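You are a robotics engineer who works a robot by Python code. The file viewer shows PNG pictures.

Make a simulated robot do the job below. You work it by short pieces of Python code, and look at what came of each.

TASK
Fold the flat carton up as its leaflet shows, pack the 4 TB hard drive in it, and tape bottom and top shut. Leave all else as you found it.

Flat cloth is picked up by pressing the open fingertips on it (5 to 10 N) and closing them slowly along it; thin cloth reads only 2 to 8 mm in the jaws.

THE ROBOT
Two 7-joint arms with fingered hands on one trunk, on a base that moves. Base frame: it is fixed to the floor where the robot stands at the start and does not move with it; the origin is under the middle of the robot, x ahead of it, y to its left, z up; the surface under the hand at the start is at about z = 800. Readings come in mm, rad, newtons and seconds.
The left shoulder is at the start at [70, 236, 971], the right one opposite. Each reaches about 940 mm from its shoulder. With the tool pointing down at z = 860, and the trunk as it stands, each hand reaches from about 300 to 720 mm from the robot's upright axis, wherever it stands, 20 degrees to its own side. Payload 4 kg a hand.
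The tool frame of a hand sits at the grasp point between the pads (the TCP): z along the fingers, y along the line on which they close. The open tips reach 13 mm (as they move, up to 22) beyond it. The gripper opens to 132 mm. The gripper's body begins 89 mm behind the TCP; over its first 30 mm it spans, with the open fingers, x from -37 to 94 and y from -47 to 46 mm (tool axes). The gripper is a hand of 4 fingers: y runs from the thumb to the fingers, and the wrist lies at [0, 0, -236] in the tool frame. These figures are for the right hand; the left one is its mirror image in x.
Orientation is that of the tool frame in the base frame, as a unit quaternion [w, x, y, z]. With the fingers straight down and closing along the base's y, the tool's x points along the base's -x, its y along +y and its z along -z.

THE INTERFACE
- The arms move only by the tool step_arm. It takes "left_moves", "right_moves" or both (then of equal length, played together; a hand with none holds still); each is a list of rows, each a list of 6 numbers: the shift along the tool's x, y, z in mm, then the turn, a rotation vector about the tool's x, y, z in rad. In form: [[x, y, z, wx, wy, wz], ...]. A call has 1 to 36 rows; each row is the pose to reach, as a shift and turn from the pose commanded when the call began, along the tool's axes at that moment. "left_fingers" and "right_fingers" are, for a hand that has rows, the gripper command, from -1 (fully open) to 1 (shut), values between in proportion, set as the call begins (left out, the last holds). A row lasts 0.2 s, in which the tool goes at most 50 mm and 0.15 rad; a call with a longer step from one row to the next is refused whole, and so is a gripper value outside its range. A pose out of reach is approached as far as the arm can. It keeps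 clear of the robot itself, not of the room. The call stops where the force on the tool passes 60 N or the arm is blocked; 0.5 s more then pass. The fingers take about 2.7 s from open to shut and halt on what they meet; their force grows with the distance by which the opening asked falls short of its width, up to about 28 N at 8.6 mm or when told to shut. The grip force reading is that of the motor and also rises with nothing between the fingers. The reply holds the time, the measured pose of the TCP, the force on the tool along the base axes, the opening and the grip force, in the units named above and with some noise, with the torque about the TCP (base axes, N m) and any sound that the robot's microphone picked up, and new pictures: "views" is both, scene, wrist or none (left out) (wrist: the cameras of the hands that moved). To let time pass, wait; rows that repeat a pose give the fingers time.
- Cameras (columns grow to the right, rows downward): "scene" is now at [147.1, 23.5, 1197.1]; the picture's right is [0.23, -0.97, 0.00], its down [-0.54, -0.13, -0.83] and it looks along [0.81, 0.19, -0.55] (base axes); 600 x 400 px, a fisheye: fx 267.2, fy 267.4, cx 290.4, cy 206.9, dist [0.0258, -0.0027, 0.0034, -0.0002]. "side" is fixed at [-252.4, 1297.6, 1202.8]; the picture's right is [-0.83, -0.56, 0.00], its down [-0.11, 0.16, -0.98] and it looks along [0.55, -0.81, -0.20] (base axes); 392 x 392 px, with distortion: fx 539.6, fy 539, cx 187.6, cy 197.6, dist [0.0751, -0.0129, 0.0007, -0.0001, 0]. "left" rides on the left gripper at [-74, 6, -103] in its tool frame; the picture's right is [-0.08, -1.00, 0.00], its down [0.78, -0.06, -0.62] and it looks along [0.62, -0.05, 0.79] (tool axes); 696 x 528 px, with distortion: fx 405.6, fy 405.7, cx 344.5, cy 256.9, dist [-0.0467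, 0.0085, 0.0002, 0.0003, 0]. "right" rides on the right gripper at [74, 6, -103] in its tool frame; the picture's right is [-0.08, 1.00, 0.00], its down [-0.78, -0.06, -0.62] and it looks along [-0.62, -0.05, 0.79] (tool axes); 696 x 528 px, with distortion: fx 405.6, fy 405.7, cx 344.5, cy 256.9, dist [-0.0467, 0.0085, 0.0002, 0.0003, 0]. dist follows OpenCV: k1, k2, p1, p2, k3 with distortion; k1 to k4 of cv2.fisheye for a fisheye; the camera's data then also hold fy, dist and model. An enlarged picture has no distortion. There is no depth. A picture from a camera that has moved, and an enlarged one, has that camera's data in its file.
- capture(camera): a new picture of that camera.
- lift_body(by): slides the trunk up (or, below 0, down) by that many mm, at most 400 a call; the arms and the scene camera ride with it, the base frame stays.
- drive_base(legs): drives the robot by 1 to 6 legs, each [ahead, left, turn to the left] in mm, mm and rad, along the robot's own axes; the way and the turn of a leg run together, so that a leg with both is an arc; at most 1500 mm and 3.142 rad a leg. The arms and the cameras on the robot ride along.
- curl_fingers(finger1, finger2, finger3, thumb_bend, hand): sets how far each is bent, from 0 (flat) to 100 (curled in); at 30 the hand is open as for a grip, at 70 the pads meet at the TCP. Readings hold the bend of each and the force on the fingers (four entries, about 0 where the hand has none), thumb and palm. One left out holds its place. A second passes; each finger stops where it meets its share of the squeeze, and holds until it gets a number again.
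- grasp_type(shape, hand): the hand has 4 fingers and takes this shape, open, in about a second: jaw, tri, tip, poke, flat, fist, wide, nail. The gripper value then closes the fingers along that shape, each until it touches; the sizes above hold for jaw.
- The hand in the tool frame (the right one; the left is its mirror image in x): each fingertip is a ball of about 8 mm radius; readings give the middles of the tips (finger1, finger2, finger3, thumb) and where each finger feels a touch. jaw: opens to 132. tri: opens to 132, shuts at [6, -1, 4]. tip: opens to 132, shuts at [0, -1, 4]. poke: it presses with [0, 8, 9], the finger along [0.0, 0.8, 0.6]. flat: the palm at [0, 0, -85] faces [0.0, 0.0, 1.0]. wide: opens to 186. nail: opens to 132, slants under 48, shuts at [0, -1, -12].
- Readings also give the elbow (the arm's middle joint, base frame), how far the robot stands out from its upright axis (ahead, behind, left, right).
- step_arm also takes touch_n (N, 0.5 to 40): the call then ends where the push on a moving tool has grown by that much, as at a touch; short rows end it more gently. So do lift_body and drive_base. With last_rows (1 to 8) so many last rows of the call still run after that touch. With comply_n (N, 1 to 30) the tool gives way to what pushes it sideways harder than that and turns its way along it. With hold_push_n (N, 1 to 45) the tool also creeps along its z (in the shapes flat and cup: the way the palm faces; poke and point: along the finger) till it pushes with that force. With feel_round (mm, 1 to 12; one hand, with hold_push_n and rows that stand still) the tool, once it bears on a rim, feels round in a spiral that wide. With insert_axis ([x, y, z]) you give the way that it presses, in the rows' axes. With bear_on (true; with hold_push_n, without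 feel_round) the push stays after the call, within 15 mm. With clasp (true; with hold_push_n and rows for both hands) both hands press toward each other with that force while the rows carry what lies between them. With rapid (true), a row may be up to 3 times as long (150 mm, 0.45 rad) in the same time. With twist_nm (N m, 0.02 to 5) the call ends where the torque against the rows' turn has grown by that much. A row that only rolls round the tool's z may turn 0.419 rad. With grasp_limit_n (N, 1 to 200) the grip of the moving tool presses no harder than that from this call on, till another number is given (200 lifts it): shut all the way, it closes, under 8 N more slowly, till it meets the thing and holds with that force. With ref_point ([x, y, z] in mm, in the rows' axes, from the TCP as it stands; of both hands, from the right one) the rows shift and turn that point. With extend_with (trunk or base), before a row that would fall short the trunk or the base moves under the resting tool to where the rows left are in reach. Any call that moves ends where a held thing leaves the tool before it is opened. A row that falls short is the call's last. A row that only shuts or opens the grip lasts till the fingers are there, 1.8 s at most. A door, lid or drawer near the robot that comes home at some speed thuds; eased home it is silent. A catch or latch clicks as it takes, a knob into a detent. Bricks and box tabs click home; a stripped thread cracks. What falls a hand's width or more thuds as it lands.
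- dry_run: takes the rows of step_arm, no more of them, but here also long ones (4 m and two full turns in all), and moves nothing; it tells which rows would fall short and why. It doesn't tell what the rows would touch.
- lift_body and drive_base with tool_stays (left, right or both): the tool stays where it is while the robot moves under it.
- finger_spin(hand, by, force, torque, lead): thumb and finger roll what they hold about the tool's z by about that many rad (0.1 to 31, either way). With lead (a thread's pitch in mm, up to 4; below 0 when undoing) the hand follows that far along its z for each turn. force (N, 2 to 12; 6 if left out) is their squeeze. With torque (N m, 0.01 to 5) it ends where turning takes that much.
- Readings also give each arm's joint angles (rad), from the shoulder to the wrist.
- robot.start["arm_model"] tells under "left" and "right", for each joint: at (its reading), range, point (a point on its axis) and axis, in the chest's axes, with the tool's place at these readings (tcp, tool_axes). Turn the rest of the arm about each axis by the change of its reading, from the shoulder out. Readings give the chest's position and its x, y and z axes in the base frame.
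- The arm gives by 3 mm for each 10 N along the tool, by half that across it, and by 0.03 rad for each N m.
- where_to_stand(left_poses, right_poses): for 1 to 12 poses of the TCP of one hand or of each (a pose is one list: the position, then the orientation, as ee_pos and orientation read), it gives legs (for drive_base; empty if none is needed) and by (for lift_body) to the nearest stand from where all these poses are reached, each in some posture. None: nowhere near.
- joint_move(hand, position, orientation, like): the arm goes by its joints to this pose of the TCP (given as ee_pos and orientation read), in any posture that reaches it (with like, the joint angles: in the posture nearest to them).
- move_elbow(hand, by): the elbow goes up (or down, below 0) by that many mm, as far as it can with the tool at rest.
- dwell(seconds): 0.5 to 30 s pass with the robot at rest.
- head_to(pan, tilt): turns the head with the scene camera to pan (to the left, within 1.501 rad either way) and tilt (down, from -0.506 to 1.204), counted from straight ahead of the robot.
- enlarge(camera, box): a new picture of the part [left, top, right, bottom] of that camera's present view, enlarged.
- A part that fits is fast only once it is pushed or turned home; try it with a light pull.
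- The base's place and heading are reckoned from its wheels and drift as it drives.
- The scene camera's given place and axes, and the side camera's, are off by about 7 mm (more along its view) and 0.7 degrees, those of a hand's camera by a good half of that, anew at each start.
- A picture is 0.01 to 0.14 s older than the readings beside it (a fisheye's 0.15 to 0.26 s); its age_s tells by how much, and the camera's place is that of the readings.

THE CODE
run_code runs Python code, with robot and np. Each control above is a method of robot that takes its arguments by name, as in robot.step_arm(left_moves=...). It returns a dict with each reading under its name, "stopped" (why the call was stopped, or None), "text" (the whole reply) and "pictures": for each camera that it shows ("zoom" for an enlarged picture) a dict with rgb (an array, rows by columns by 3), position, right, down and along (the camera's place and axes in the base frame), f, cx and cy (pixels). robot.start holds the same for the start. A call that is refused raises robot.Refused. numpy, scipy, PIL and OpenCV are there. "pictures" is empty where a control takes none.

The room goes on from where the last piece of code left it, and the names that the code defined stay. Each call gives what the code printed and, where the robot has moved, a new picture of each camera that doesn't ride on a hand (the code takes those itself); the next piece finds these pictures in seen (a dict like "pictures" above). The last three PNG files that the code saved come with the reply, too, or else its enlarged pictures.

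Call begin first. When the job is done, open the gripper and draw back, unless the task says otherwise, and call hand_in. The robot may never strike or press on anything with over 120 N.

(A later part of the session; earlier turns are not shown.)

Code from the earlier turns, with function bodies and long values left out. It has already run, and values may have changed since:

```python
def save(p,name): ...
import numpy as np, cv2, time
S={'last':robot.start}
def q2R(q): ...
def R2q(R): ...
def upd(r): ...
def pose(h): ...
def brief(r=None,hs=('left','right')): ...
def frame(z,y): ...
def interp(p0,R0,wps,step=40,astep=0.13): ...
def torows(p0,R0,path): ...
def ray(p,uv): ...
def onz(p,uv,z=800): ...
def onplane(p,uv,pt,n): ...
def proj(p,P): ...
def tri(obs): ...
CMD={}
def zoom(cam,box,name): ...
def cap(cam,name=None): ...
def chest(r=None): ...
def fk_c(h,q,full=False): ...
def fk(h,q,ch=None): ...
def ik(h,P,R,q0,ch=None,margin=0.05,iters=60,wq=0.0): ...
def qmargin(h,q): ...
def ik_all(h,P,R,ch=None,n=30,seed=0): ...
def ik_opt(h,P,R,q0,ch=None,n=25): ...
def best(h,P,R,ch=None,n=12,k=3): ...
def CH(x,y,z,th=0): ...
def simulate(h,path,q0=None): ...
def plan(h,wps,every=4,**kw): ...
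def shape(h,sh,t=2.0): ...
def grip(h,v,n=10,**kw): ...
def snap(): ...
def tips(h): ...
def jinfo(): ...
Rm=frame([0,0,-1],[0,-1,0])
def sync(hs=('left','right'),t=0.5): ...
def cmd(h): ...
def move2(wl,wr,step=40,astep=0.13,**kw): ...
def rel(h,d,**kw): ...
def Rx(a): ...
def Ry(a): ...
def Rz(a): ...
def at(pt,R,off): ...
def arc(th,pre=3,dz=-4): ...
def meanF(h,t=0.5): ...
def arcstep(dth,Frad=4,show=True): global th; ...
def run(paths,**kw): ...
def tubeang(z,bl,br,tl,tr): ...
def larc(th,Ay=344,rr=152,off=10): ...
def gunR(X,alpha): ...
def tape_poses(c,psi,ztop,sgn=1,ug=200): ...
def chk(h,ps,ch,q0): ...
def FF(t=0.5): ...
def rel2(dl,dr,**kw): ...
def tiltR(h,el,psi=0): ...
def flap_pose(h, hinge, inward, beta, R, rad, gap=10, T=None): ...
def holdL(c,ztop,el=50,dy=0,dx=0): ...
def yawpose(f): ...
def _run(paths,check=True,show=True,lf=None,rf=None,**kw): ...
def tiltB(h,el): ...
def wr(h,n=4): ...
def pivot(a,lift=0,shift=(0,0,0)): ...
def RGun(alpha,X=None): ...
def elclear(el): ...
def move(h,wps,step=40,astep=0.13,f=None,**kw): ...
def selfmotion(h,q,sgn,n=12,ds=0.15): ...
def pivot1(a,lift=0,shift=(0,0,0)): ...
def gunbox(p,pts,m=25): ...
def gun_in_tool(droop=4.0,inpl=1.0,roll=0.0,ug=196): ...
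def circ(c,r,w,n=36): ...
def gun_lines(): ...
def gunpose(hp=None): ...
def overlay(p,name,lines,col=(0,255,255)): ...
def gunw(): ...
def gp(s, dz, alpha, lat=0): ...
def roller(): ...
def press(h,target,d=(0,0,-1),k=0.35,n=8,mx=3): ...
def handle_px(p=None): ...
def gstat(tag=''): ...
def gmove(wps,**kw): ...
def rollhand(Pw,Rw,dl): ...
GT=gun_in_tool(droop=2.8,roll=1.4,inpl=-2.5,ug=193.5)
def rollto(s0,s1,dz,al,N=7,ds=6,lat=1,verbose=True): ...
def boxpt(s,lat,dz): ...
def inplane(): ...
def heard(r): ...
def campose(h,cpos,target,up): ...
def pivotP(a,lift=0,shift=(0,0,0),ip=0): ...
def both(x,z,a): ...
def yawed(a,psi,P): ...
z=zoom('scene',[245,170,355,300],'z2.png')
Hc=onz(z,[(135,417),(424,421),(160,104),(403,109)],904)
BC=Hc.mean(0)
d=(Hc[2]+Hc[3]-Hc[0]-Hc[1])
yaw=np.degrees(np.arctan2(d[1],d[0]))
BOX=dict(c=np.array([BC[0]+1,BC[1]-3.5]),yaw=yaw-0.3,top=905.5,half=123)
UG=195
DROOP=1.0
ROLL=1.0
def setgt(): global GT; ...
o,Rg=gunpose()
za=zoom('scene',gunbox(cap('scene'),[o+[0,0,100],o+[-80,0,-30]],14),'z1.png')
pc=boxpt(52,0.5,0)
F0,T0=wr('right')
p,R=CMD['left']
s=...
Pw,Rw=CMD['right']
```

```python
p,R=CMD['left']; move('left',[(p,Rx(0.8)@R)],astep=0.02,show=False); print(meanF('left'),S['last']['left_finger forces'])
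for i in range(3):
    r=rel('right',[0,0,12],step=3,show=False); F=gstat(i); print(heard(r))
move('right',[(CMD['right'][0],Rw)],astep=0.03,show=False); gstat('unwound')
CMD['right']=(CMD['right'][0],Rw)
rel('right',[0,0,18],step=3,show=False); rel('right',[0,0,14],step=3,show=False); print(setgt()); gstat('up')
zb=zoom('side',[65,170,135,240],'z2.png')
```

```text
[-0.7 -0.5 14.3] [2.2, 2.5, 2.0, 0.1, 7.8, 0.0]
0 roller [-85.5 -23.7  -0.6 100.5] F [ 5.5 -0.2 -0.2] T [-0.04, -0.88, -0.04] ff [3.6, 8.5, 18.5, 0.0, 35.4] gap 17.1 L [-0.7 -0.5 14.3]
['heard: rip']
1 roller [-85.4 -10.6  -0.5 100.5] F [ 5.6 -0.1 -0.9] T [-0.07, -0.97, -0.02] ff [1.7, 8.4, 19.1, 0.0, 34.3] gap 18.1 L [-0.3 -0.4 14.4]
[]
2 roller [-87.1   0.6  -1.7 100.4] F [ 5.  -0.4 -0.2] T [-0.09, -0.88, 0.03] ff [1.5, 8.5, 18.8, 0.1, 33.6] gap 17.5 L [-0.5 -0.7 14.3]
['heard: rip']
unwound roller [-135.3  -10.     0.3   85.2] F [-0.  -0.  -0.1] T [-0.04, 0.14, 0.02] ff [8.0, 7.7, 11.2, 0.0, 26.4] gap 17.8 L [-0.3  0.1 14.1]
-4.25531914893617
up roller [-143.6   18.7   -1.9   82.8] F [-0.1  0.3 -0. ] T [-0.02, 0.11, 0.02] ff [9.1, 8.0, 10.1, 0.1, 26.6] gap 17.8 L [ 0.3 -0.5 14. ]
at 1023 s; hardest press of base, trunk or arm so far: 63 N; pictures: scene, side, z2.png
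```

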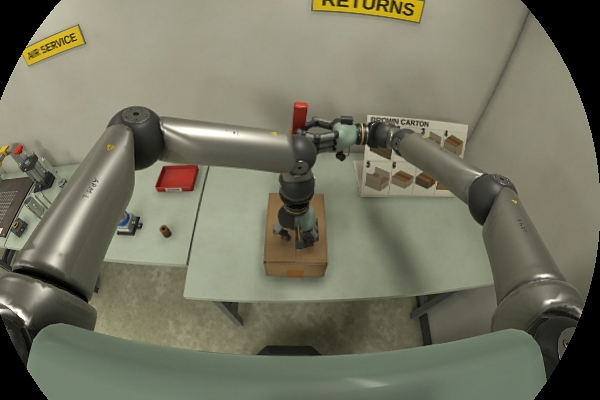

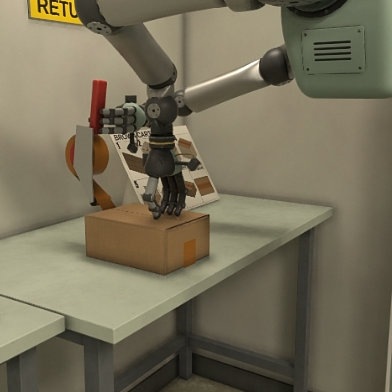

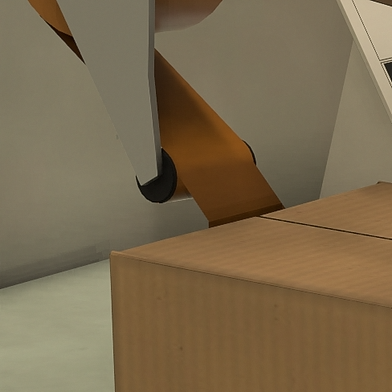

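```python
gmove([(-134,19,82,0),(-124,16,82,0)],step=3); gstat('over')
dz=16
for i in range(8):
    dz-=1.5
    gmove([(-124,dz,82,0)],step=3); F=gstat(dz)
    if F[2]>2: break
dz=rollto(-124,-94,dz-1,82,ds=4,lat=0)
zb=zoom('side',[65,170,145,250],'z1.png')
dz=rollto(-94,-42,dz,(82,85),ds=9,lat=0)
print(handle_px()); jinfo(); zb=zoom('side',[70,80,220,240],'z2.png')
```

```text
over roller [-120.3   15.9   -0.8   82.2] F [ 0.  -0.   0.1] T [-0.01, 0.17, 0.0] ff [9.7, 7.9, 9.3, 0.0, 26.6] gap 18.1 L [ 0.  -0.6 14.1]
14.5 roller [-121.    15.    -1.2   82.1] F [-0.1 -0.1 -0.3] T [-0.07, 0.11, 0.02] ff [9.7, 8.0, 9.4, 0.0, 26.6] gap 18.1 L [-0.1 -0.4 13.6]
13.0 roller [-120.2   14.5   -1.2   82.2] F [0.1 0.4 0.2] T [-0.04, 0.12, -0.03] ff [10.5, 8.9, 9.1, 0.0, 27.7] gap 18.4 L [-0.2 -0.5 13.9]
11.5 roller [-121.    13.1   -1.9   82.2] F [ 0.2  0.1 -0.2] T [-0.01, 0.13, 0.01] ff [10.4, 8.9, 9.0, 0.1, 27.7] gap 18.4 L [-0.2 -0.6 13.8]
10.0 roller [-121.6   12.6   -1.    82.1] F [ 0.4 -0.2 -0.3] T [-0.08, 0.12, -0.01] ff [10.4, 8.8, 8.9, 0.0, 27.7] gap 18.4 L [ 0.3 -0.4 13.9]
8.5 roller [-122.7   10.5   -1.    82. ] F [0.9 0.1 0.6] T [-0.03, 0.09, 0.0] ff [10.2, 9.0, 8.5, 0.1, 27.3] gap 18.3 L [-0.1 -0.5 14.2]
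7.0 roller [-121.6    9.    -2.1   82. ] F [ 0.5 -0.1  0.8] T [-0.05, 0.03, 0.0] ff [9.9, 9.0, 8.7, 0.0, 27.7] gap 18.3 L [-0.1  0.  13.8]
5.5 roller [-123.     8.5   -1.8   82. ] F [ 0.9 -0.1  1.1] T [-0.04, 0.04, 0.01] ff [9.7, 8.9, 9.1, 0.1, 27.9] gap 18.3 L [ 0.  -0.5 14.2]
4.0 roller [-123.8    7.8   -2.2   81.9] F [ 0.9 -0.2  1.8] T [0.0, 0.0, 0.02] ff [9.4, 8.9, 9.3, 0.1, 28.1] gap 18.3 L [-0.1 -0.3 14.1]
  !! heard: rip
-120 3.0 roller [-119.5    4.    -2.2   81.6] F [ 1.8 -0.   4. ] T [-0.01, -0.23, -0.01] ff [8.1, 9.1, 10.4, 0.1, 28.9] gap 18.4 L [ 0.2 -0.6 14.1]
-116 2.2 roller [-117.1    4.6   -2.1   81.4] F [ 2.6 -0.   3. ] T [-0.07, -0.29, 0.02] ff [7.4, 9.1, 11.5, 0.0, 29.9] gap 18.0 L [ 0.4 -0.3 13.8]
-113 1.2 roller [-113.8    4.2   -1.3   81. ] F [3.  0.4 4.7] T [0.04, -0.42, 0.04] ff [7.1, 8.9, 12.9, 0.0, 31.5] gap 18.0 L [ 0.3 -0.3 13.8]
-109 0.7 roller [-112.1    4.2   -1.1   80.9] F [ 3.2 -0.3  4.3] T [-0.02, -0.51, 0.01] ff [6.9, 8.9, 13.6, 0.1, 32.5] gap 18.0 L [-0.2 -0.6 13.7]
-105 0.0 roller [-108.9    4.2   -1.2   80.6] F [ 3.7 -0.1  4.3] T [-0.03, -0.59, 0.01] ff [6.6, 9.1, 14.0, 0.0, 33.0] gap 17.7 L [ 0.1 -0.4 13.6]
-102 -0.7 roller [-106.     2.9   -1.1   80.6] F [3.4 0.1 5.6] T [-0.07, -0.71, 0.01] ff [6.1, 9.2, 14.9, 0.0, 34.1] gap 17.7 L [ 0.3 -1.  13.6]
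-98 -1.0 roller [-102.3    2.9   -1.4   80.6] F [ 4.1 -0.2  6.5] T [-0.07, -0.76, 0.01] ff [5.6, 9.7, 15.3, 0.1, 35.0] gap 18.1 L [-0.3  0.  14.1]
-94 -1.2 roller [-100.5    2.4   -0.9   80.3] F [ 4.5 -0.3  5.5] T [-0.09, -0.85, 0.0] ff [5.1, 9.6, 16.3, 0.0, 35.7] gap 18.1 L [-0.1 -0.2 13.7]
-85 -1.5 roller [-91.2   4.1  -1.1  80.5] F [ 4.8 -0.6  6.8] T [-0.05, -0.95, 0.01] ff [3.9, 9.6, 17.8, 0.1, 36.5] gap 18.7 L [-0.1 -0.6 13.7]
-77 -1.6 roller [-83.7   2.3  -0.6  80.8] F [ 5.2 -0.3  7.3] T [-0.09, -1.08, -0.01] ff [2.8, 9.4, 19.8, 0.0, 37.8] gap 18.3 L [ 0.  -0.3 14.5]
-68 -1.5 roller [-77.5   2.6  -0.   81.2] F [ 6.5 -0.2  5.5] T [-0.07, -1.23, 0.03] ff [1.4, 9.3, 22.2, 0.0, 39.2] gap 18.9 L [-0.3 -0.1 14.2]
-59 -1.9 roller [-68.7   1.9   0.   81.2] F [ 6.6 -1.   6.9] T [-0.06, -1.41, -0.1] ff [0.4, 9.8, 23.8, 0.0, 41.1] gap 18.8 L [-0.7 -0.3 14.1]
-51 -1.9 roller [-61.1   1.8  -1.9  81.6] F [ 6.3 -0.6  6.6] T [-0.08, -1.38, -0.08] ff [1.7, 7.7, 24.0, 0.0, 40.2] gap 18.7 L [-0.1 -0.5 13.9]
-42 -2.0 roller [-52.2   1.9  -0.6  81.8] F [ 6.8 -0.2  8.9] T [-0.01, -1.62, -0.02] ff [1.0, 7.9, 26.1, 0.0, 43.1] gap 18.9 L [-0.5 -0.3 14. ]
[np.float64(318.5), np.float64(407.0), 403]
left q [1.524, 0.084, -1.969, 1.489, -1.147, -0.017, 1.403] elbow [414.5, 570.1, 1345.1]
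right q [1.103, 0.749, -1.557, 1.381, -0.042, 0.925, -0.564] elbow [315.5, -113.7, 1250.9]
at 1052 s; hardest press of base, trunk or arm so far: 63 N; pictures: scene, side, z1.png, z2.png
```

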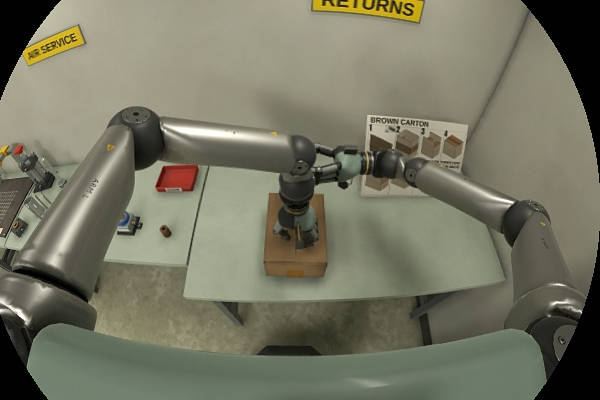

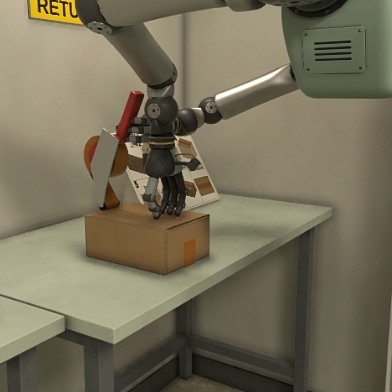

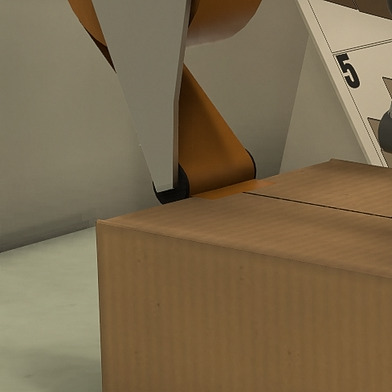

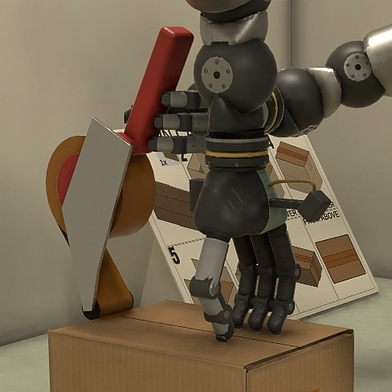

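```python
import inspect
gstat('now')
cap('right','r.png'); zoom('side',[65,170,145,250],'zs.png'); cap('scene','s.png')
```

```text
now roller [-52.2   1.9  -0.5  81.8] F [ 6.7 -0.2  9.1] T [-0.04, -1.58, -0.04] ff [0.9, 7.9, 26.1, 0.0, 42.9] gap 19.2 L [-0.3 -0.4 13.8]
at 1053 s; hardest press of base, trunk or arm so far: 63 N; pictures: scene, side, r.png, zs.png, s.png
```

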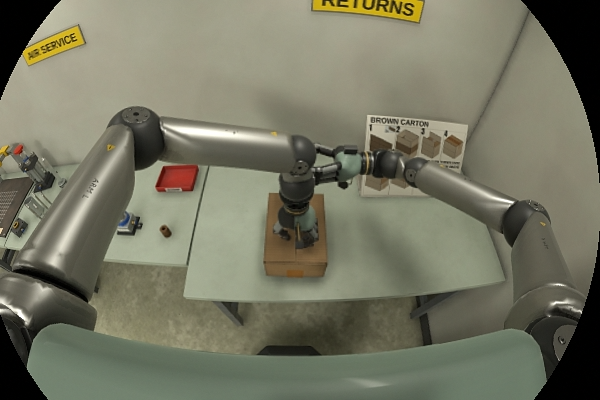

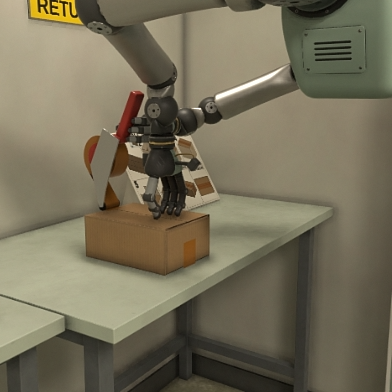

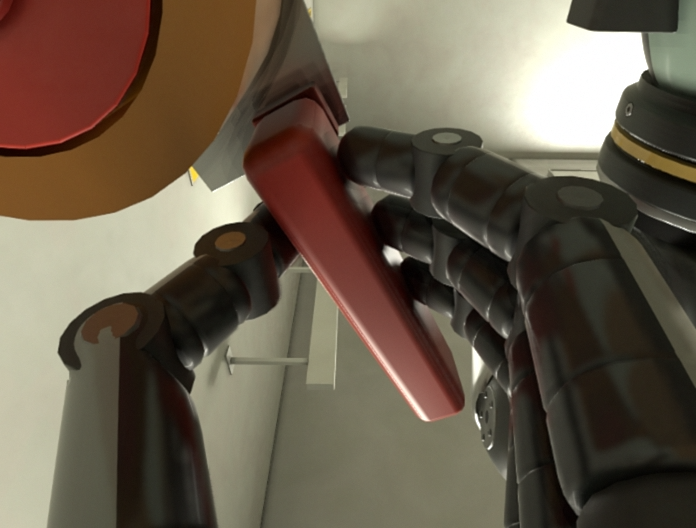

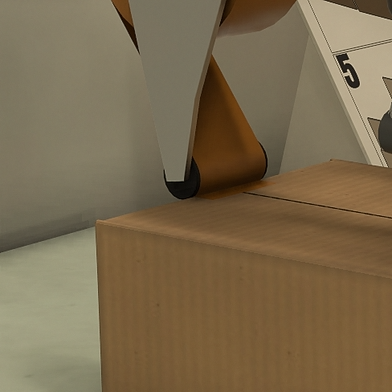

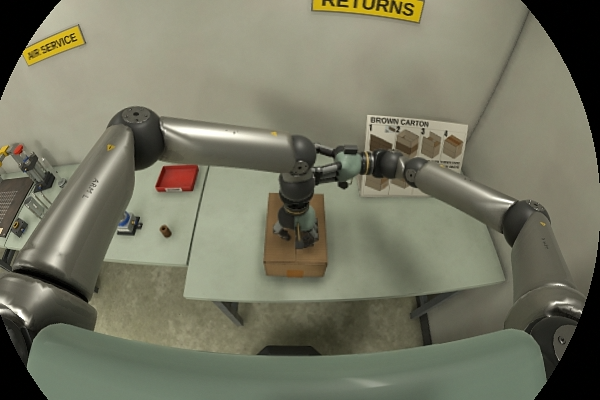

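```python
print(roller(), CMD['right'][0])
for s,dz,a in [(-52,0,84),(-64,2,83.5),(-76,4,83),(-88,6,82.5),(-100,8,82)]:
    gmove([(s,dz,a,1)],step=3,astep=0.03); gstat('%d %d'%(s,dz))
cap('right','r.png'); zoom('side',[55,120,175,240],'zs.png')
```

```text
[-52.2   1.9  -0.5  81.8] [ 596.9  310.  1100.6]
-52 0 roller [-56.9   4.2   1.5  81.9] F [ 4.4 -0.3  8.1] T [-0.11, -1.09, -0.06] ff [1.3, 7.6, 20.6, 0.1, 35.2] gap 19.2 L [ 0.1 -0.8 13.6]
-64 2 roller [-68.3   4.4   0.7  82.1] F [ 4.2 -0.5  4.2] T [-0.03, -0.73, -0.05] ff [2.0, 7.5, 17.8, 0.0, 30.8] gap 18.8 L [-0.5 -0.1 13.9]
-76 4 roller [-75.6   5.3  -1.3  82.4] F [ 3.1 -0.1  2.4] T [-0.06, -0.54, -0.01] ff [2.5, 7.1, 15.9, 0.0, 27.9] gap 18.4 L [-0.7 -0.3 13.5]
-88 6 roller [-86.7   7.1  -0.7  82.5] F [ 2.3 -0.3  1.2] T [-0.08, -0.19, -0.01] ff [4.1, 6.7, 14.0, 0.0, 25.7] gap 17.8 L [-0.2 -0.2 14. ]
-100 8 roller [-97.1   9.5  -1.3  82.1] F [ 1.3 -0.5  0.7] T [-0.01, -0.09, -0.01] ff [6.1, 6.4, 12.4, 0.1, 25.1] gap 17.5 L [-0.3 -0.1 14.3]
at 1061 s; hardest press of base, trunk or arm so far: 63 N; pictures: scene, side, r.png, zs.png
```

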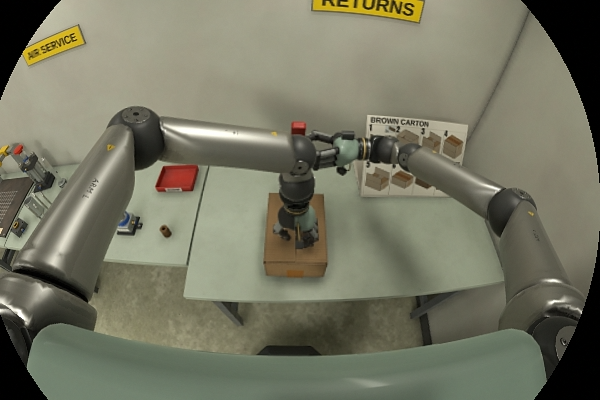

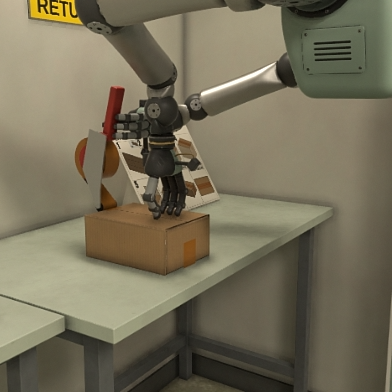

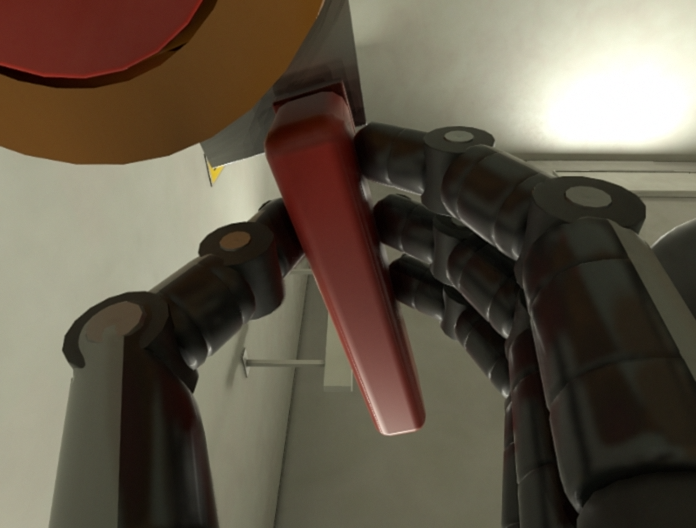

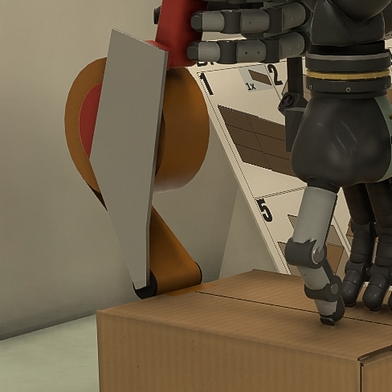

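```python
for s,dz,a in [(-110,10,82),(-118,13,82),(-120,18,82),(-120,22,82)]:
    gmove([(s,dz,a,1)],step=3,astep=0.03); gstat('%d %d'%(s,dz))
print(handle_px(), inplane())
cap('right','r.png'); p=zoom('side',[65,170,145,250],'zs.png')
```

```text
-110 10 roller [-108.5   11.8    0.4   82.2] F [ 0.5 -0.1  0.9] T [-0.03, 0.03, -0.01] ff [7.6, 5.9, 12.0, 0.0, 25.4] gap 17.7 L [-0.1 -0.2 14.2]
-118 13 roller [-116.2   13.8   -0.3   82.1] F [ 0.2 -0.5  0.1] T [-0.05, 0.19, -0.01] ff [9.8, 6.0, 10.4, 0.0, 25.5] gap 17.7 L [-0.3 -0.3 13.4]
-120 18 roller [-115.6   18.9   -1.3   82.3] F [0.1 0.  0. ] T [-0.03, 0.18, -0.01] ff [10.3, 6.0, 10.2, 0.0, 25.8] gap 17.8 L [-0.1 -0.4 14.3]
-120 22 roller [-117.1   23.1   -0.9   82.2] F [ 0.1 -0.   0.3] T [-0.06, 0.17, 0.0] ff [11.1, 5.9, 10.0, 0.0, 26.4] gap 17.5 L [-0.8 -0.1 14.2]
[np.float64(327.5), np.float64(375.0), 430] -7.0212765957446805
at 1066 s; hardest press of base, trunk or arm so far: 63 N; pictures: scene, side, r.png, zs.png
```

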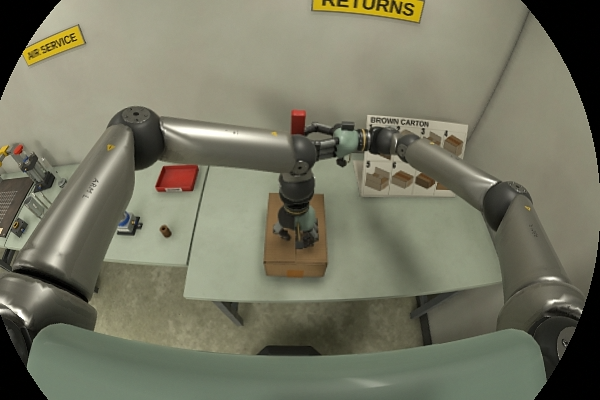

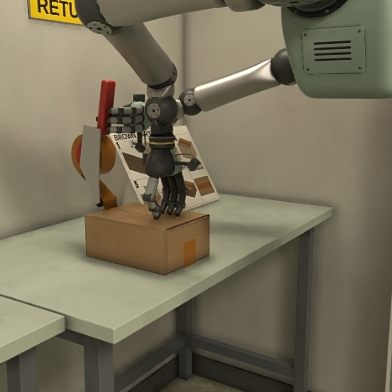

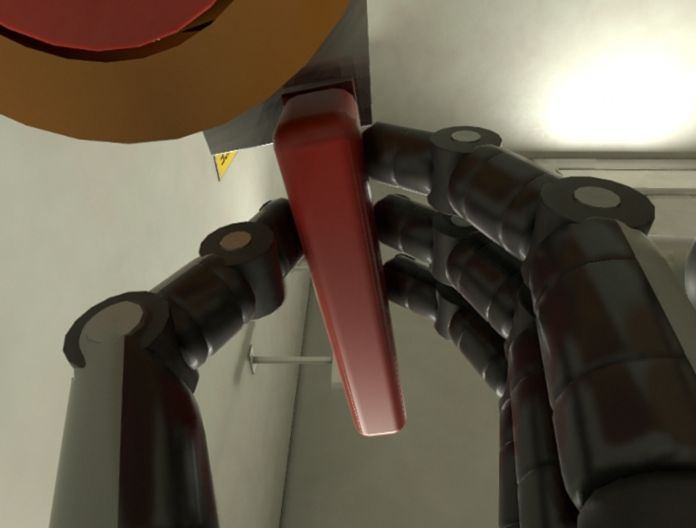

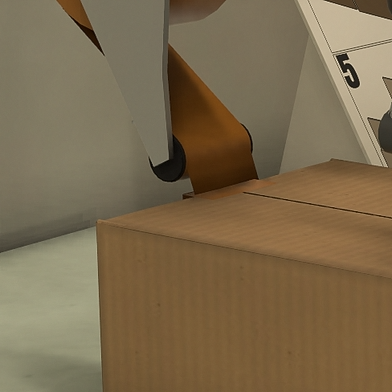

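```python
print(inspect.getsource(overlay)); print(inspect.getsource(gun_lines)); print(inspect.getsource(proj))
print(setgt(), roller())
p=zoom('side',[55,70,215,230],'zs.png')
def boxlines(h=106.5):
    c=[boxpt(s,l,0) for s,l in [(-123,-87),(-123,87),(123,87),(123,-87),(-123,-87)]]
    return [np.array(c),np.array([boxpt(-123,0,0),boxpt(123,0,0)])]+[np.array([q,q-[0,0,h]]) for q in c[:4]]
overlay(p,gunw()+boxlines(),'zs.png')
p=cap('right'); overlay(p,gunw(),'r.png')
p=zoom('scene',[250,95,350,195],'zc.png'); overlay(p,gunw()+boxlines(),'zc.png')
```

```text
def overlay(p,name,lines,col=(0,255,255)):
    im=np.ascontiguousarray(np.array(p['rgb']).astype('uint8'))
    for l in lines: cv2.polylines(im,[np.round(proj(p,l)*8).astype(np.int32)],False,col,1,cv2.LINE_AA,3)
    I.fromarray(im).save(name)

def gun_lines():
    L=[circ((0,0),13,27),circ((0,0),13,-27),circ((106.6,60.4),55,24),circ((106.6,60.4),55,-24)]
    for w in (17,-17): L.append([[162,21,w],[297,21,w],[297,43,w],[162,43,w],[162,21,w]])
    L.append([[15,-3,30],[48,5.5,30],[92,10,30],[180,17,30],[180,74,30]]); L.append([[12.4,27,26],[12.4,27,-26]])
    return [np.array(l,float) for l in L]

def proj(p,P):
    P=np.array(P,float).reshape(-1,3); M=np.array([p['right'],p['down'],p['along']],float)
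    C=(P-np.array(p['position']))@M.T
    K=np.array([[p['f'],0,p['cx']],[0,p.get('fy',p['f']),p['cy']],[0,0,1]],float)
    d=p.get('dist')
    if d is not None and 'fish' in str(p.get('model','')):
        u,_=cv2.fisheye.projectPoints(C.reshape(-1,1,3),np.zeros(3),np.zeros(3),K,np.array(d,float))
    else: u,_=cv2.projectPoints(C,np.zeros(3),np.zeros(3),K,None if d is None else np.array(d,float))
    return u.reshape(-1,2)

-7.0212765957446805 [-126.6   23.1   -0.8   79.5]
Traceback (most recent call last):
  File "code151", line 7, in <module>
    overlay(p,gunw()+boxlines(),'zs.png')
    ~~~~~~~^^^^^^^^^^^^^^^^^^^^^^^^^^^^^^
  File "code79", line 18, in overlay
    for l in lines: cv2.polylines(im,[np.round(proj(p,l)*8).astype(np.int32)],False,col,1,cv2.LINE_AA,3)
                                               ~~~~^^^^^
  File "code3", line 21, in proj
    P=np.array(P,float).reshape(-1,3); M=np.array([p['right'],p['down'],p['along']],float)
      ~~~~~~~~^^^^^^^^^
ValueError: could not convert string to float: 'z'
at 1066 s; hardest press of base, trunk or arm so far: 63 N; pictures: zs.png
```

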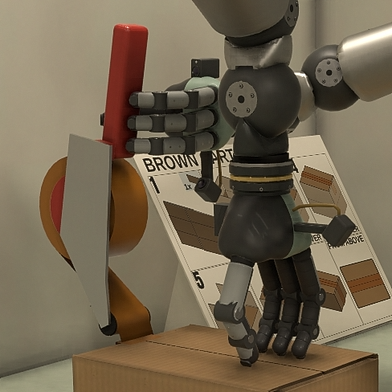

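```python
p=zoom('side',[55,70,215,230],'zs.png')
overlay(p,'zs.png',gunw()+boxlines())
p=cap('right'); overlay(p,'r.png',gunw())
p=zoom('scene',[250,95,350,195],'zc.png'); overlay(p,'zc.png',gunw()+boxlines())
```

```text
at 1066 s; hardest press of base, trunk or arm so far: 63 N; pictures: zs.png, r.png, zc.png
```

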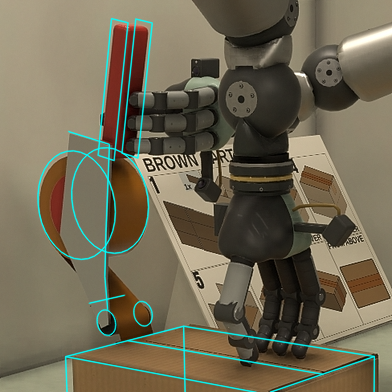

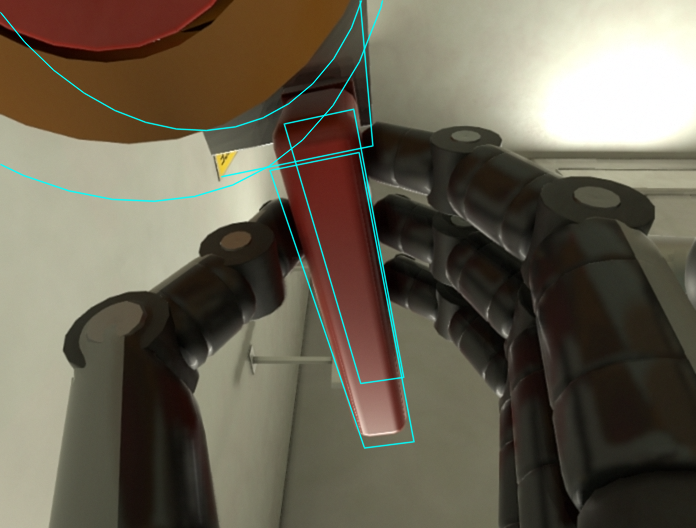

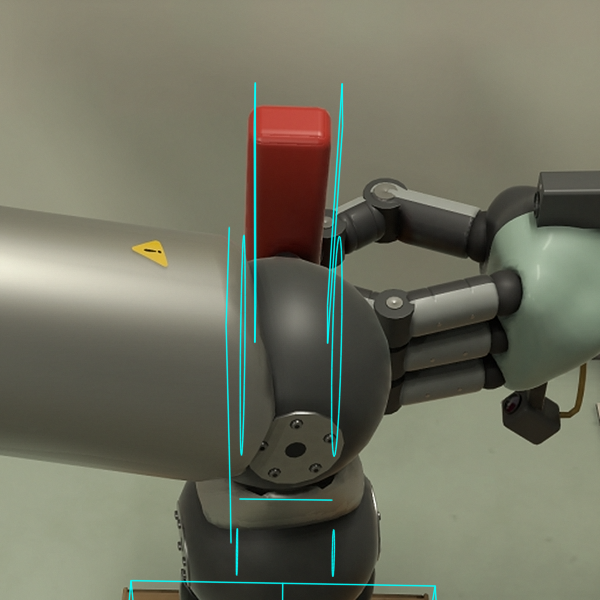

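```python
UG=201; print(setgt(), roller())
gmove([(-126,20,82,1),(-113,20,82,1)],step=3,astep=0.03); gstat()
print(inplane())
p=zoom('side',[65,170,145,250],'zs.png'); overlay(p,'zs.png',gunw()+boxlines())
p=cap('right'); overlay(p,'r.png',gunw())
```

```text
-7.0212765957446805 [-127.7   17.2   -0.8   79.5]
 roller [-109.8   20.6   -0.1   82.1] F [ 0.1 -0.1  0.1] T [-0.03, 0.13, -0.02] ff [11.8, 5.9, 9.6, 0.0, 26.9] gap 17.6 L [-0.3 -0.5 14. ]
-7.234042553191489
at 1069 s; hardest press of base, trunk or arm so far: 63 N; pictures: scene, side, zs.png, r.png
```

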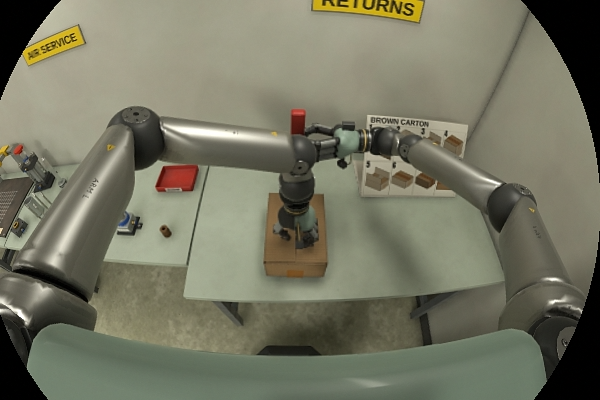

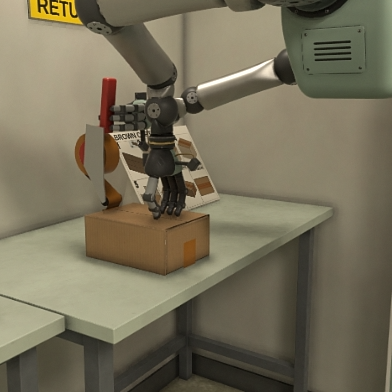

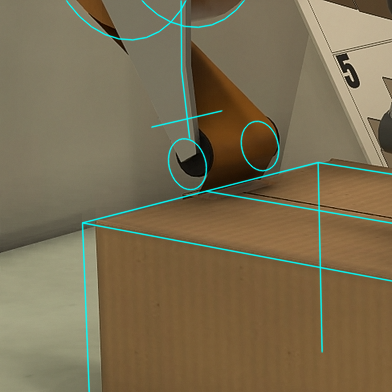

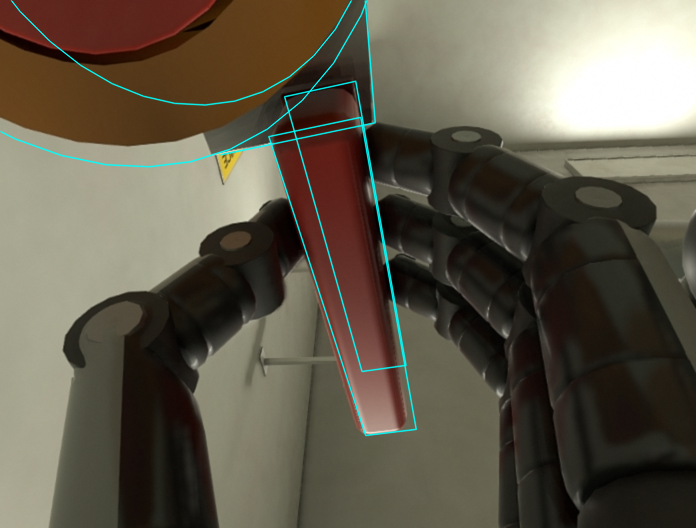

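```python
dz=18
for i in range(12):
    gmove([(-112,dz,82,1)],step=3,astep=0.03); F=gstat('%.1f'%dz)
    if F[2]>6 or abs(F[0])>2.2: break
    dz-=2 if F[2]<2 else 1
print(inplane())
p=zoom('side',[65,170,145,250],'zs.png')
```

```text
18.0 roller [-110.5   18.9   -1.7   81.9] F [ 0.2 -0.4 -0.1] T [-0.01, 0.17, -0.03] ff [11.8, 6.2, 8.9, 0.0, 26.3] gap 17.4 L [-0.1 -0.5 14. ]
16.0 roller [-109.3   15.3   -1.5   82.1] F [0.  0.2 0.2] T [-0.02, 0.17, 0.01] ff [11.8, 6.2, 9.0, 0.1, 26.5] gap 17.4 L [ 0.  -0.1 14.2]
14.0 roller [-111.1   14.4    0.1   81.9] F [-0.   0.2  0.1] T [-0.03, 0.11, -0.01] ff [11.9, 6.1, 8.9, 0.2, 26.4] gap 17.4 L [ 0.  -0.4 14.2]
12.0 roller [-110.2   12.4   -1.9   82.1] F [-0.   0.1 -0.2] T [-0.04, 0.19, 0.02] ff [11.9, 6.2, 9.0, 0.1, 26.5] gap 17.4 L [-0.2 -0.2 14.5]
10.0 roller [-111.    10.8   -0.3   82.1] F [ 0.   0.1 -0.2] T [-0.02, 0.15, -0.01] ff [12.1, 5.9, 8.9, 0.1, 26.4] gap 17.2 L [-0.3  0.  14.1]
8.0 roller [-110.9    8.9    0.4   82.1] F [ 0.2 -0.2  0.9] T [-0.03, 0.14, 0.01] ff [12.1, 5.9, 8.9, 0.0, 26.6] gap 17.1 L [-0.1 -0.4 13.9]
6.0 roller [-111.3    8.6    0.8   81.9] F [ 0.8 -0.   6.7] T [-0.02, 0.15, 0.03] ff [12.1, 5.5, 8.5, 0.0, 27.0] gap 17.1 L [ 0.6 -0.6 13.3]
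-7.340425531914893
at 1076 s; hardest press of base, trunk or arm so far: 63 N; pictures: scene, side, zs.png
```

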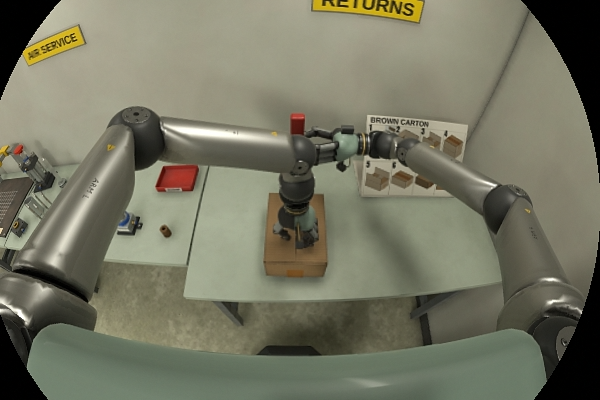

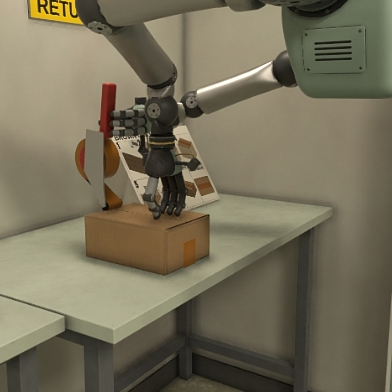

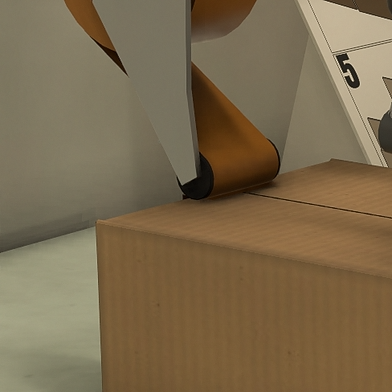

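```python
def cmdroller():
    o,Rg=gunpose(CMD['right']); X=Rz(BOX['yaw'])@np.array([-1.,0,0]); d=o-np.array([BOX['c'][0],BOX['c'][1],BOX['top']])
    return np.array([d@X,d[2],np.degrees(np.arctan2(Rg[2,0],Rg[:,0]@X)),d@np.cross(X,[0,0,1])])
UG=197; setgt(); c=cmdroller(); print(c)
def rollto(s0,s1,dz,al,N=7,ds=6,lat=1,verbose=True,lim=2.3):
    n=max(1,int(round(abs(s1-s0)/ds)))
    for i in range(1,n+1):
        s=s0+(s1-s0)*i/n; a=al if np.isscalar(al) else al[0]+(al[1]-al[0])*i/n
        r=gmove([(s,dz,a,lat)],step=3,astep=0.03)
        F=gstat('%.0f %.1f'%(s,dz)) if verbose else FF()[1]-F0
        if abs(F[0])>lim: print('DRAG, stop at',s); return dz
        dz+=float(np.clip((F[2]-N)*0.25,-1.5,1.5))
    return dz
dz=rollto(c[0],-60,c[1],82,N=7,ds=7)
print(inplane())
p=zoom('side',[65,170,145,250],'zs.png')
```

```text
[-112.6    9.9   81.7    1. ]
-106 9.9 roller [-107.1   12.8    0.7   81.5] F [ 1.4 -0.1  8.1] T [0.05, -0.05, -0.02] ff [10.6, 5.7, 10.0, 0.1, 27.6] gap 17.1 L [ 0.3 -0.3 13.2]
-99 10.2 roller [-97.5  13.7  -2.   82. ] F [0.2 0.2 4.6] T [-0.05, 0.02, 0.02] ff [11.6, 5.8, 8.9, 0.0, 27.0] gap 17.1 L [-0. -0. 14.]
  !! heard: rip
-93 9.6 roller [-91.2  12.4  -1.4  81.9] F [ 0.8 -0.2  6.4] T [0.01, 0.03, 0.01] ff [11.4, 5.8, 9.2, 0.0, 27.3] gap 17.1 L [ 0.3 -0.7 13.3]
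-86 9.5 roller [-84.5  12.5   0.9  81.6] F [ 1.2 -0.2  8.2] T [0.04, -0.08, -0.01] ff [11.9, 6.6, 9.9, 0.0, 29.7] gap 17.7 L [ 0.1 -0.4 13.2]
-80 9.8 roller [-77.7  12.8   0.9  81.7] F [1.3 0.3 8.3] T [0.06, -0.04, -0.02] ff [11.6, 6.6, 9.8, 0.0, 29.8] gap 17.6 L [ 0.2 -0.6 13.2]
  !! heard: rip
-73 10.1 roller [-71.2  13.   -0.   81.9] F [ 1.2 -0.   7.1] T [0.06, -0.01, 0.0] ff [12.3, 6.4, 9.6, 0.0, 29.5] gap 17.7 L [ 0.  -1.  13.2]
-67 10.1 roller [-65.1  12.   -0.5  81.9] F [0.5 0.1 6.7] T [0.0, 0.02, 0.02] ff [12.1, 6.4, 9.4, 0.0, 29.0] gap 17.9 L [ 0.2 -0.6 13.2]
-60 10.0 roller [-57.9  13.1  -0.4  82. ] F [ 0.6 -0.2  6.5] T [0.03, -0.02, -0.03] ff [12.0, 6.4, 9.5, 0.0, 29.0] gap 17.9 L [-0.  -0.6 13.3]
-8.51063829787234
at 1087 s; hardest press of base, trunk or arm so far: 63 N; pictures: scene, side, zs.png
```

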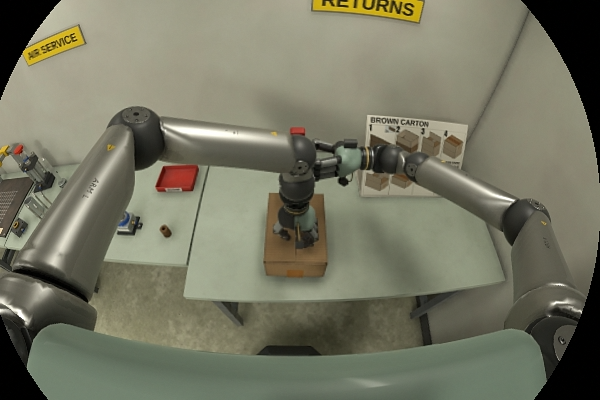

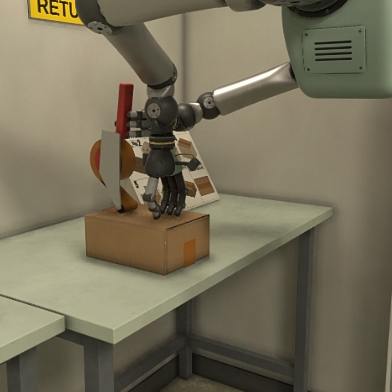

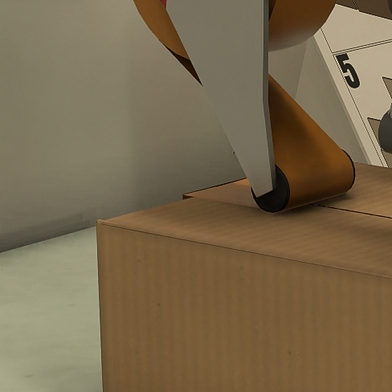

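```python
dz=rollto(-60,-40,dz,(82,83.5),N=7.5,ds=7)
rel('left',[0,0,8],show=False,stop_ok=True); gstat('L+8')
rel('left',[0,0,25],show=False,stop_ok=True); gstat('L+33')
p=zoom('side',[75,150,225,300],'zs.png')
```

```text
!! heard: rip
-53 9.9 roller [-51.8  13.    0.7  82.4] F [ 0.8 -0.1  6.5] T [0.02, -0.02, -0.01] ff [11.1, 6.6, 9.7, 0.1, 28.4] gap 18.2 L [-0.5 -0.6 13.2]
-47 9.7 roller [-45.6  12.4   1.   82.9] F [1.2 0.2 7.3] T [0.07, 0.03, 0.0] ff [11.1, 6.5, 9.7, 0.0, 28.6] gap 18.5 L [ 0.4 -0.2 13.3]
  !! heard: rip
-40 9.6 roller [-37.9  12.4  -0.1  83.5] F [0.7 0.2 6.5] T [0.04, 0.03, -0.02] ff [10.6, 6.6, 9.4, 0.0, 27.5] gap 18.2 L [-0.1 -0.5 13.7]
L+8 roller [-37.   12.6  -0.6  83.8] F [-0.2  0.1  1.7] T [-0.01, 0.15, -0.01] ff [11.6, 6.7, 9.0, 0.1, 27.0] gap 18.1 L [ 0.   0.1 -0.2]
L+33 roller [-38.1  12.4   0.3  83.7] F [ 0.3 -0.1  0.3] T [-0.02, 0.13, -0.01] ff [11.5, 6.7, 9.2, 0.0, 27.0] gap 18.1 L [-0.1  0.2  0.1]
at 1094 s; hardest press of base, trunk or arm so far: 63 N; pictures: scene, side, zs.png
```

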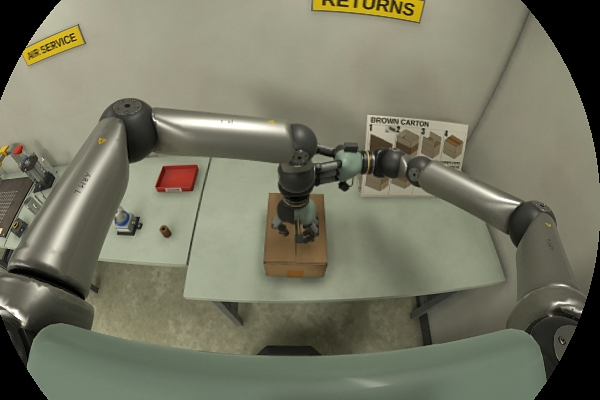

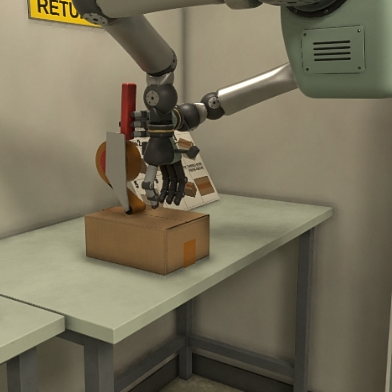

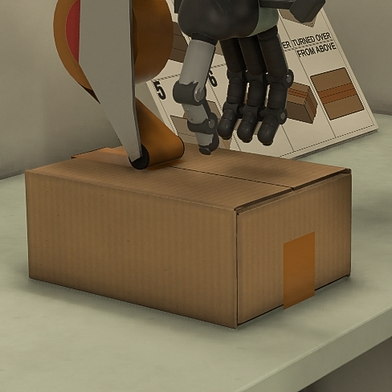

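```python
P,R=CMD['left']
wps=[(P+[-15,0,25],R),(np.array([470,420,1010.]),tiltB('left',25)),(np.array([490,480,1000.]),tiltB('left',55))]
plan('left',wps)
```

```text
[1.6, 0.13, -1.9, 1.62, -1.23, 0.01, 1.48] 0.0 [ 420.2  583.4 1374.2]
[1.48, 0.68, -1.82, 1.91, -0.82, 0.03, 1.17] 0.0 [ 358.3  762.1 1341.1]
[1.26, 1.01, -1.78, 1.86, -0.42, 0.42, 0.86] 0.0 [ 270.   844.2 1304.4]
[1.39, 1.03, -1.81, 1.87, -0.61, 0.37, 0.86] 0.0 [ 269.5  849.9 1331.1]
[1.5, 0.99, -1.84, 1.87, -0.8, 0.26, 0.9] 0.0 [ 286.3  839.8 1350.6]
every row is in reach
left fingertips at the last pose, as now bent (base frame): [[468.0, 456.0, 1010.0], [491.0, 456.0, 1010.0], [514.0, 456.0, 1010.0], [491.0, 501.0, 981.0]]
at 1094 s; hardest press of base, trunk or arm so far: 63 N; pictures: scene, side
```

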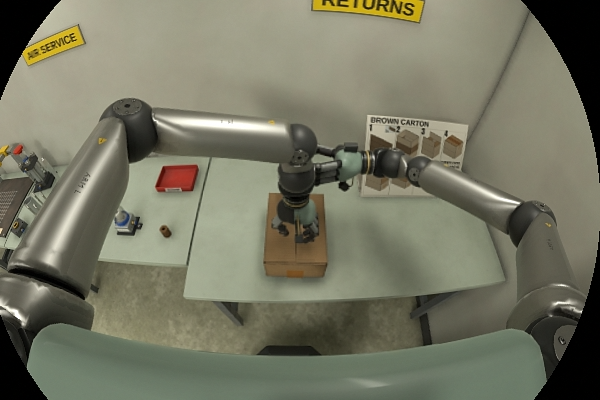

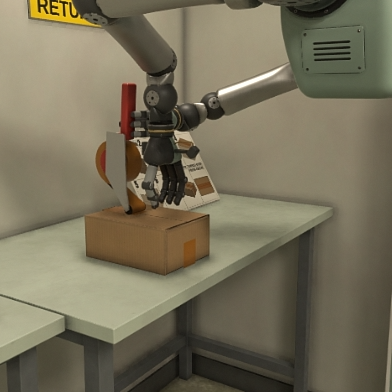

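```python
move('left',wps,step=25,astep=0.1,show=False); grip('left',0.85,3)
gstat(); print(cmdroller(), S['last']['chest'] if 'chest' in S['last'] else '')
p=zoom('scene',[245,180,345,280],'zc.png')
p=zoom('side',[75,150,225,300],'zs.png')
```

```text
roller [-37.1  13.1   0.8  83.7] F [-0.4 -0.4  0. ] T [-0.03, 0.12, 0.01] ff [12.0, 6.2, 10.2, 0.0, 28.1] gap 18.3 L [ 0.2 -0.3  0.2]
[-40.    9.6  83.5   1. ]
at 1101 s; hardest press of base, trunk or arm so far: 63 N; pictures: scene, side, zc.png, zs.png
```

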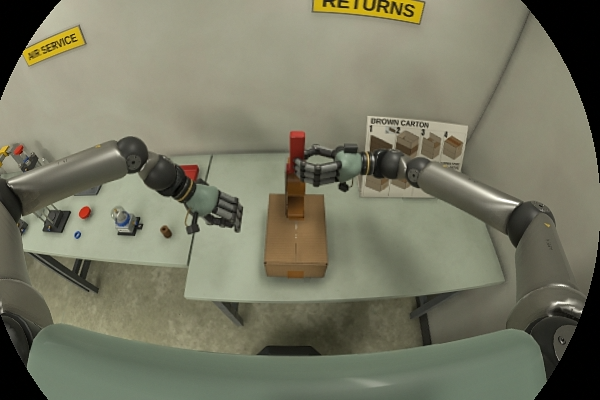

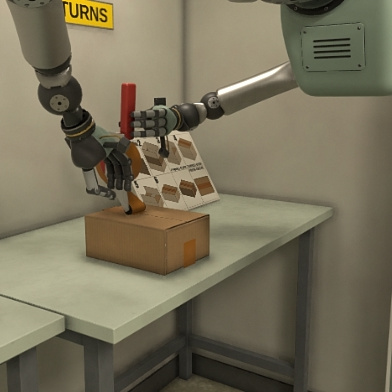

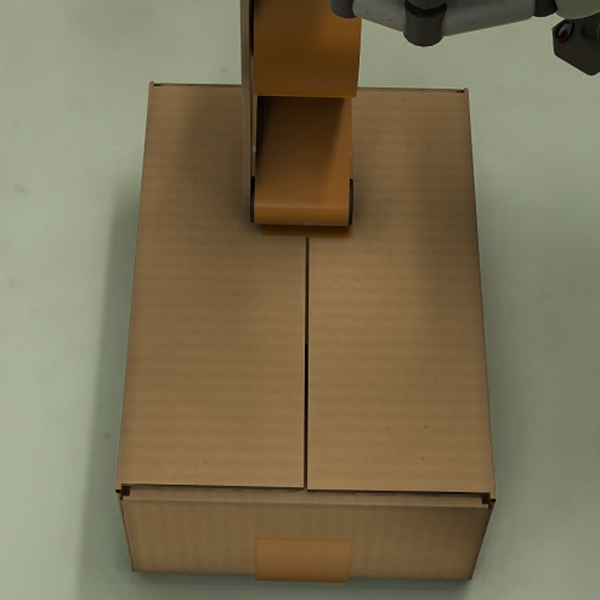

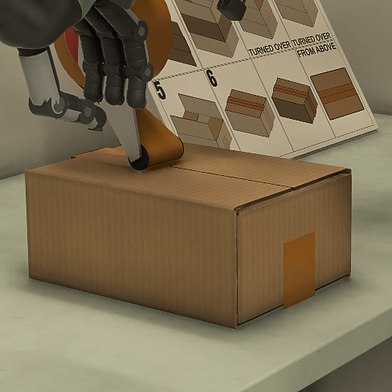

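```python
dz=9.6
for i in range(8):
    dz-=1.0
    gmove([(-41,dz,83,0)],step=3,astep=0.03); F=gstat('%.1f'%dz)
    if F[2]>6: break
dz=rollto(-41,40,dz,83,N=7.5,ds=8,lat=0)
print(inplane())
p=zoom('scene',[245,180,345,280],'zc.png')
```

```text
8.6 roller [-39.7  11.8   0.6  83.1] F [0.3 0.  4.7] T [-0.01, 0.17, 0.02] ff [12.8, 6.1, 9.6, 0.0, 28.5] gap 18.3 L [-0.  -0.3 -0. ]
7.6 roller [-39.3  12.6   0.3  83.1] F [ 0.1 -0.   6.9] T [0.0, 0.16, 0.0] ff [12.6, 6.2, 9.5, 0.1, 28.7] gap 18.3 L [-0.2  0.2 -0.1]
-33 7.6 roller [-32.7  12.5   1.7  82.7] F [1.1 0.2 8.2] T [0.02, 0.07, 0.03] ff [11.4, 6.3, 9.9, 0.0, 29.0] gap 18.4 L [ 0.2  0.  -0.4]
-25 7.8 roller [-24.8  12.9   0.3  82.8] F [ 0.8 -0.   7.4] T [0.03, 0.08, -0.01] ff [12.0, 6.4, 9.5, 0.0, 28.8] gap 18.4 L [-0.1  0.2  0.1]
  !! heard: rip
-17 7.7 roller [-17.4  12.   -1.   82.7] F [1.1 0.  9.8] T [0.02, 0.01, -0.02] ff [11.7, 6.4, 9.1, 0.0, 28.5] gap 18.2 L [-0.5 -0.2 -0.1]
-9 8.3 roller [-8.2 13.9 -0.2 82.7] F [1.  0.1 9.1] T [-0.01, 0.02, 0.0] ff [11.8, 6.4, 9.3, 0.0, 28.6] gap 18.2 L [ 0.3  0.1 -0.1]
  !! heard: rip
-0 8.7 roller [-0.5 12.7  0.2 83. ] F [ 0.8 -0.1  4.9] T [0.02, 0.12, 0.01] ff [12.6, 6.3, 9.2, 0.0, 28.4] gap 18.2 L [-0.1  0.5 -0.2]
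8 8.1 roller [ 8.2 13.6  1.9 82.8] F [1.  0.1 7.6] T [0.04, 0.03, -0.02] ff [12.0, 6.2, 9.5, 0.0, 28.8] gap 18.2 L [-0.2 -0.3 -0.2]
16 8.1 roller [15.8 12.   0.6 82.9] F [0.4 0.1 4.3] T [0.03, 0.1, 0.01] ff [12.6, 6.2, 9.3, 0.1, 28.6] gap 18.2 L [-0.1  0.1 -0.2]
  !! heard: rip
24 7.3 roller [24.2 12.9 -1.3 82.9] F [ 0.4 -0.3  6.3] T [0.01, 0.08, 0.0] ff [12.5, 6.1, 9.2, 0.0, 28.8] gap 18.2 L [-0.1  0.1 -0.4]
32 7.0 roller [34.1 13.1  0.2 82.8] F [ 0.7 -0.3  6.8] T [0.0, 0.09, -0.02] ff [12.5, 6.1, 9.1, 0.0, 28.7] gap 18.1 L [-0.4  0.  -0.4]
  !! heard: rip
40 6.8 roller [41.5 13.7  1.4 82.7] F [ 1.2 -0.3  8.8] T [-0.01, 0.01, -0.02] ff [12.1, 6.1, 9.4, 0.0, 29.2] gap 18.1 L [ 0.2  0.2 -0.1]
-6.914893617021276
at 1118 s; hardest press of base, trunk or arm so far: 63 N; pictures: scene, side, zc.png
```

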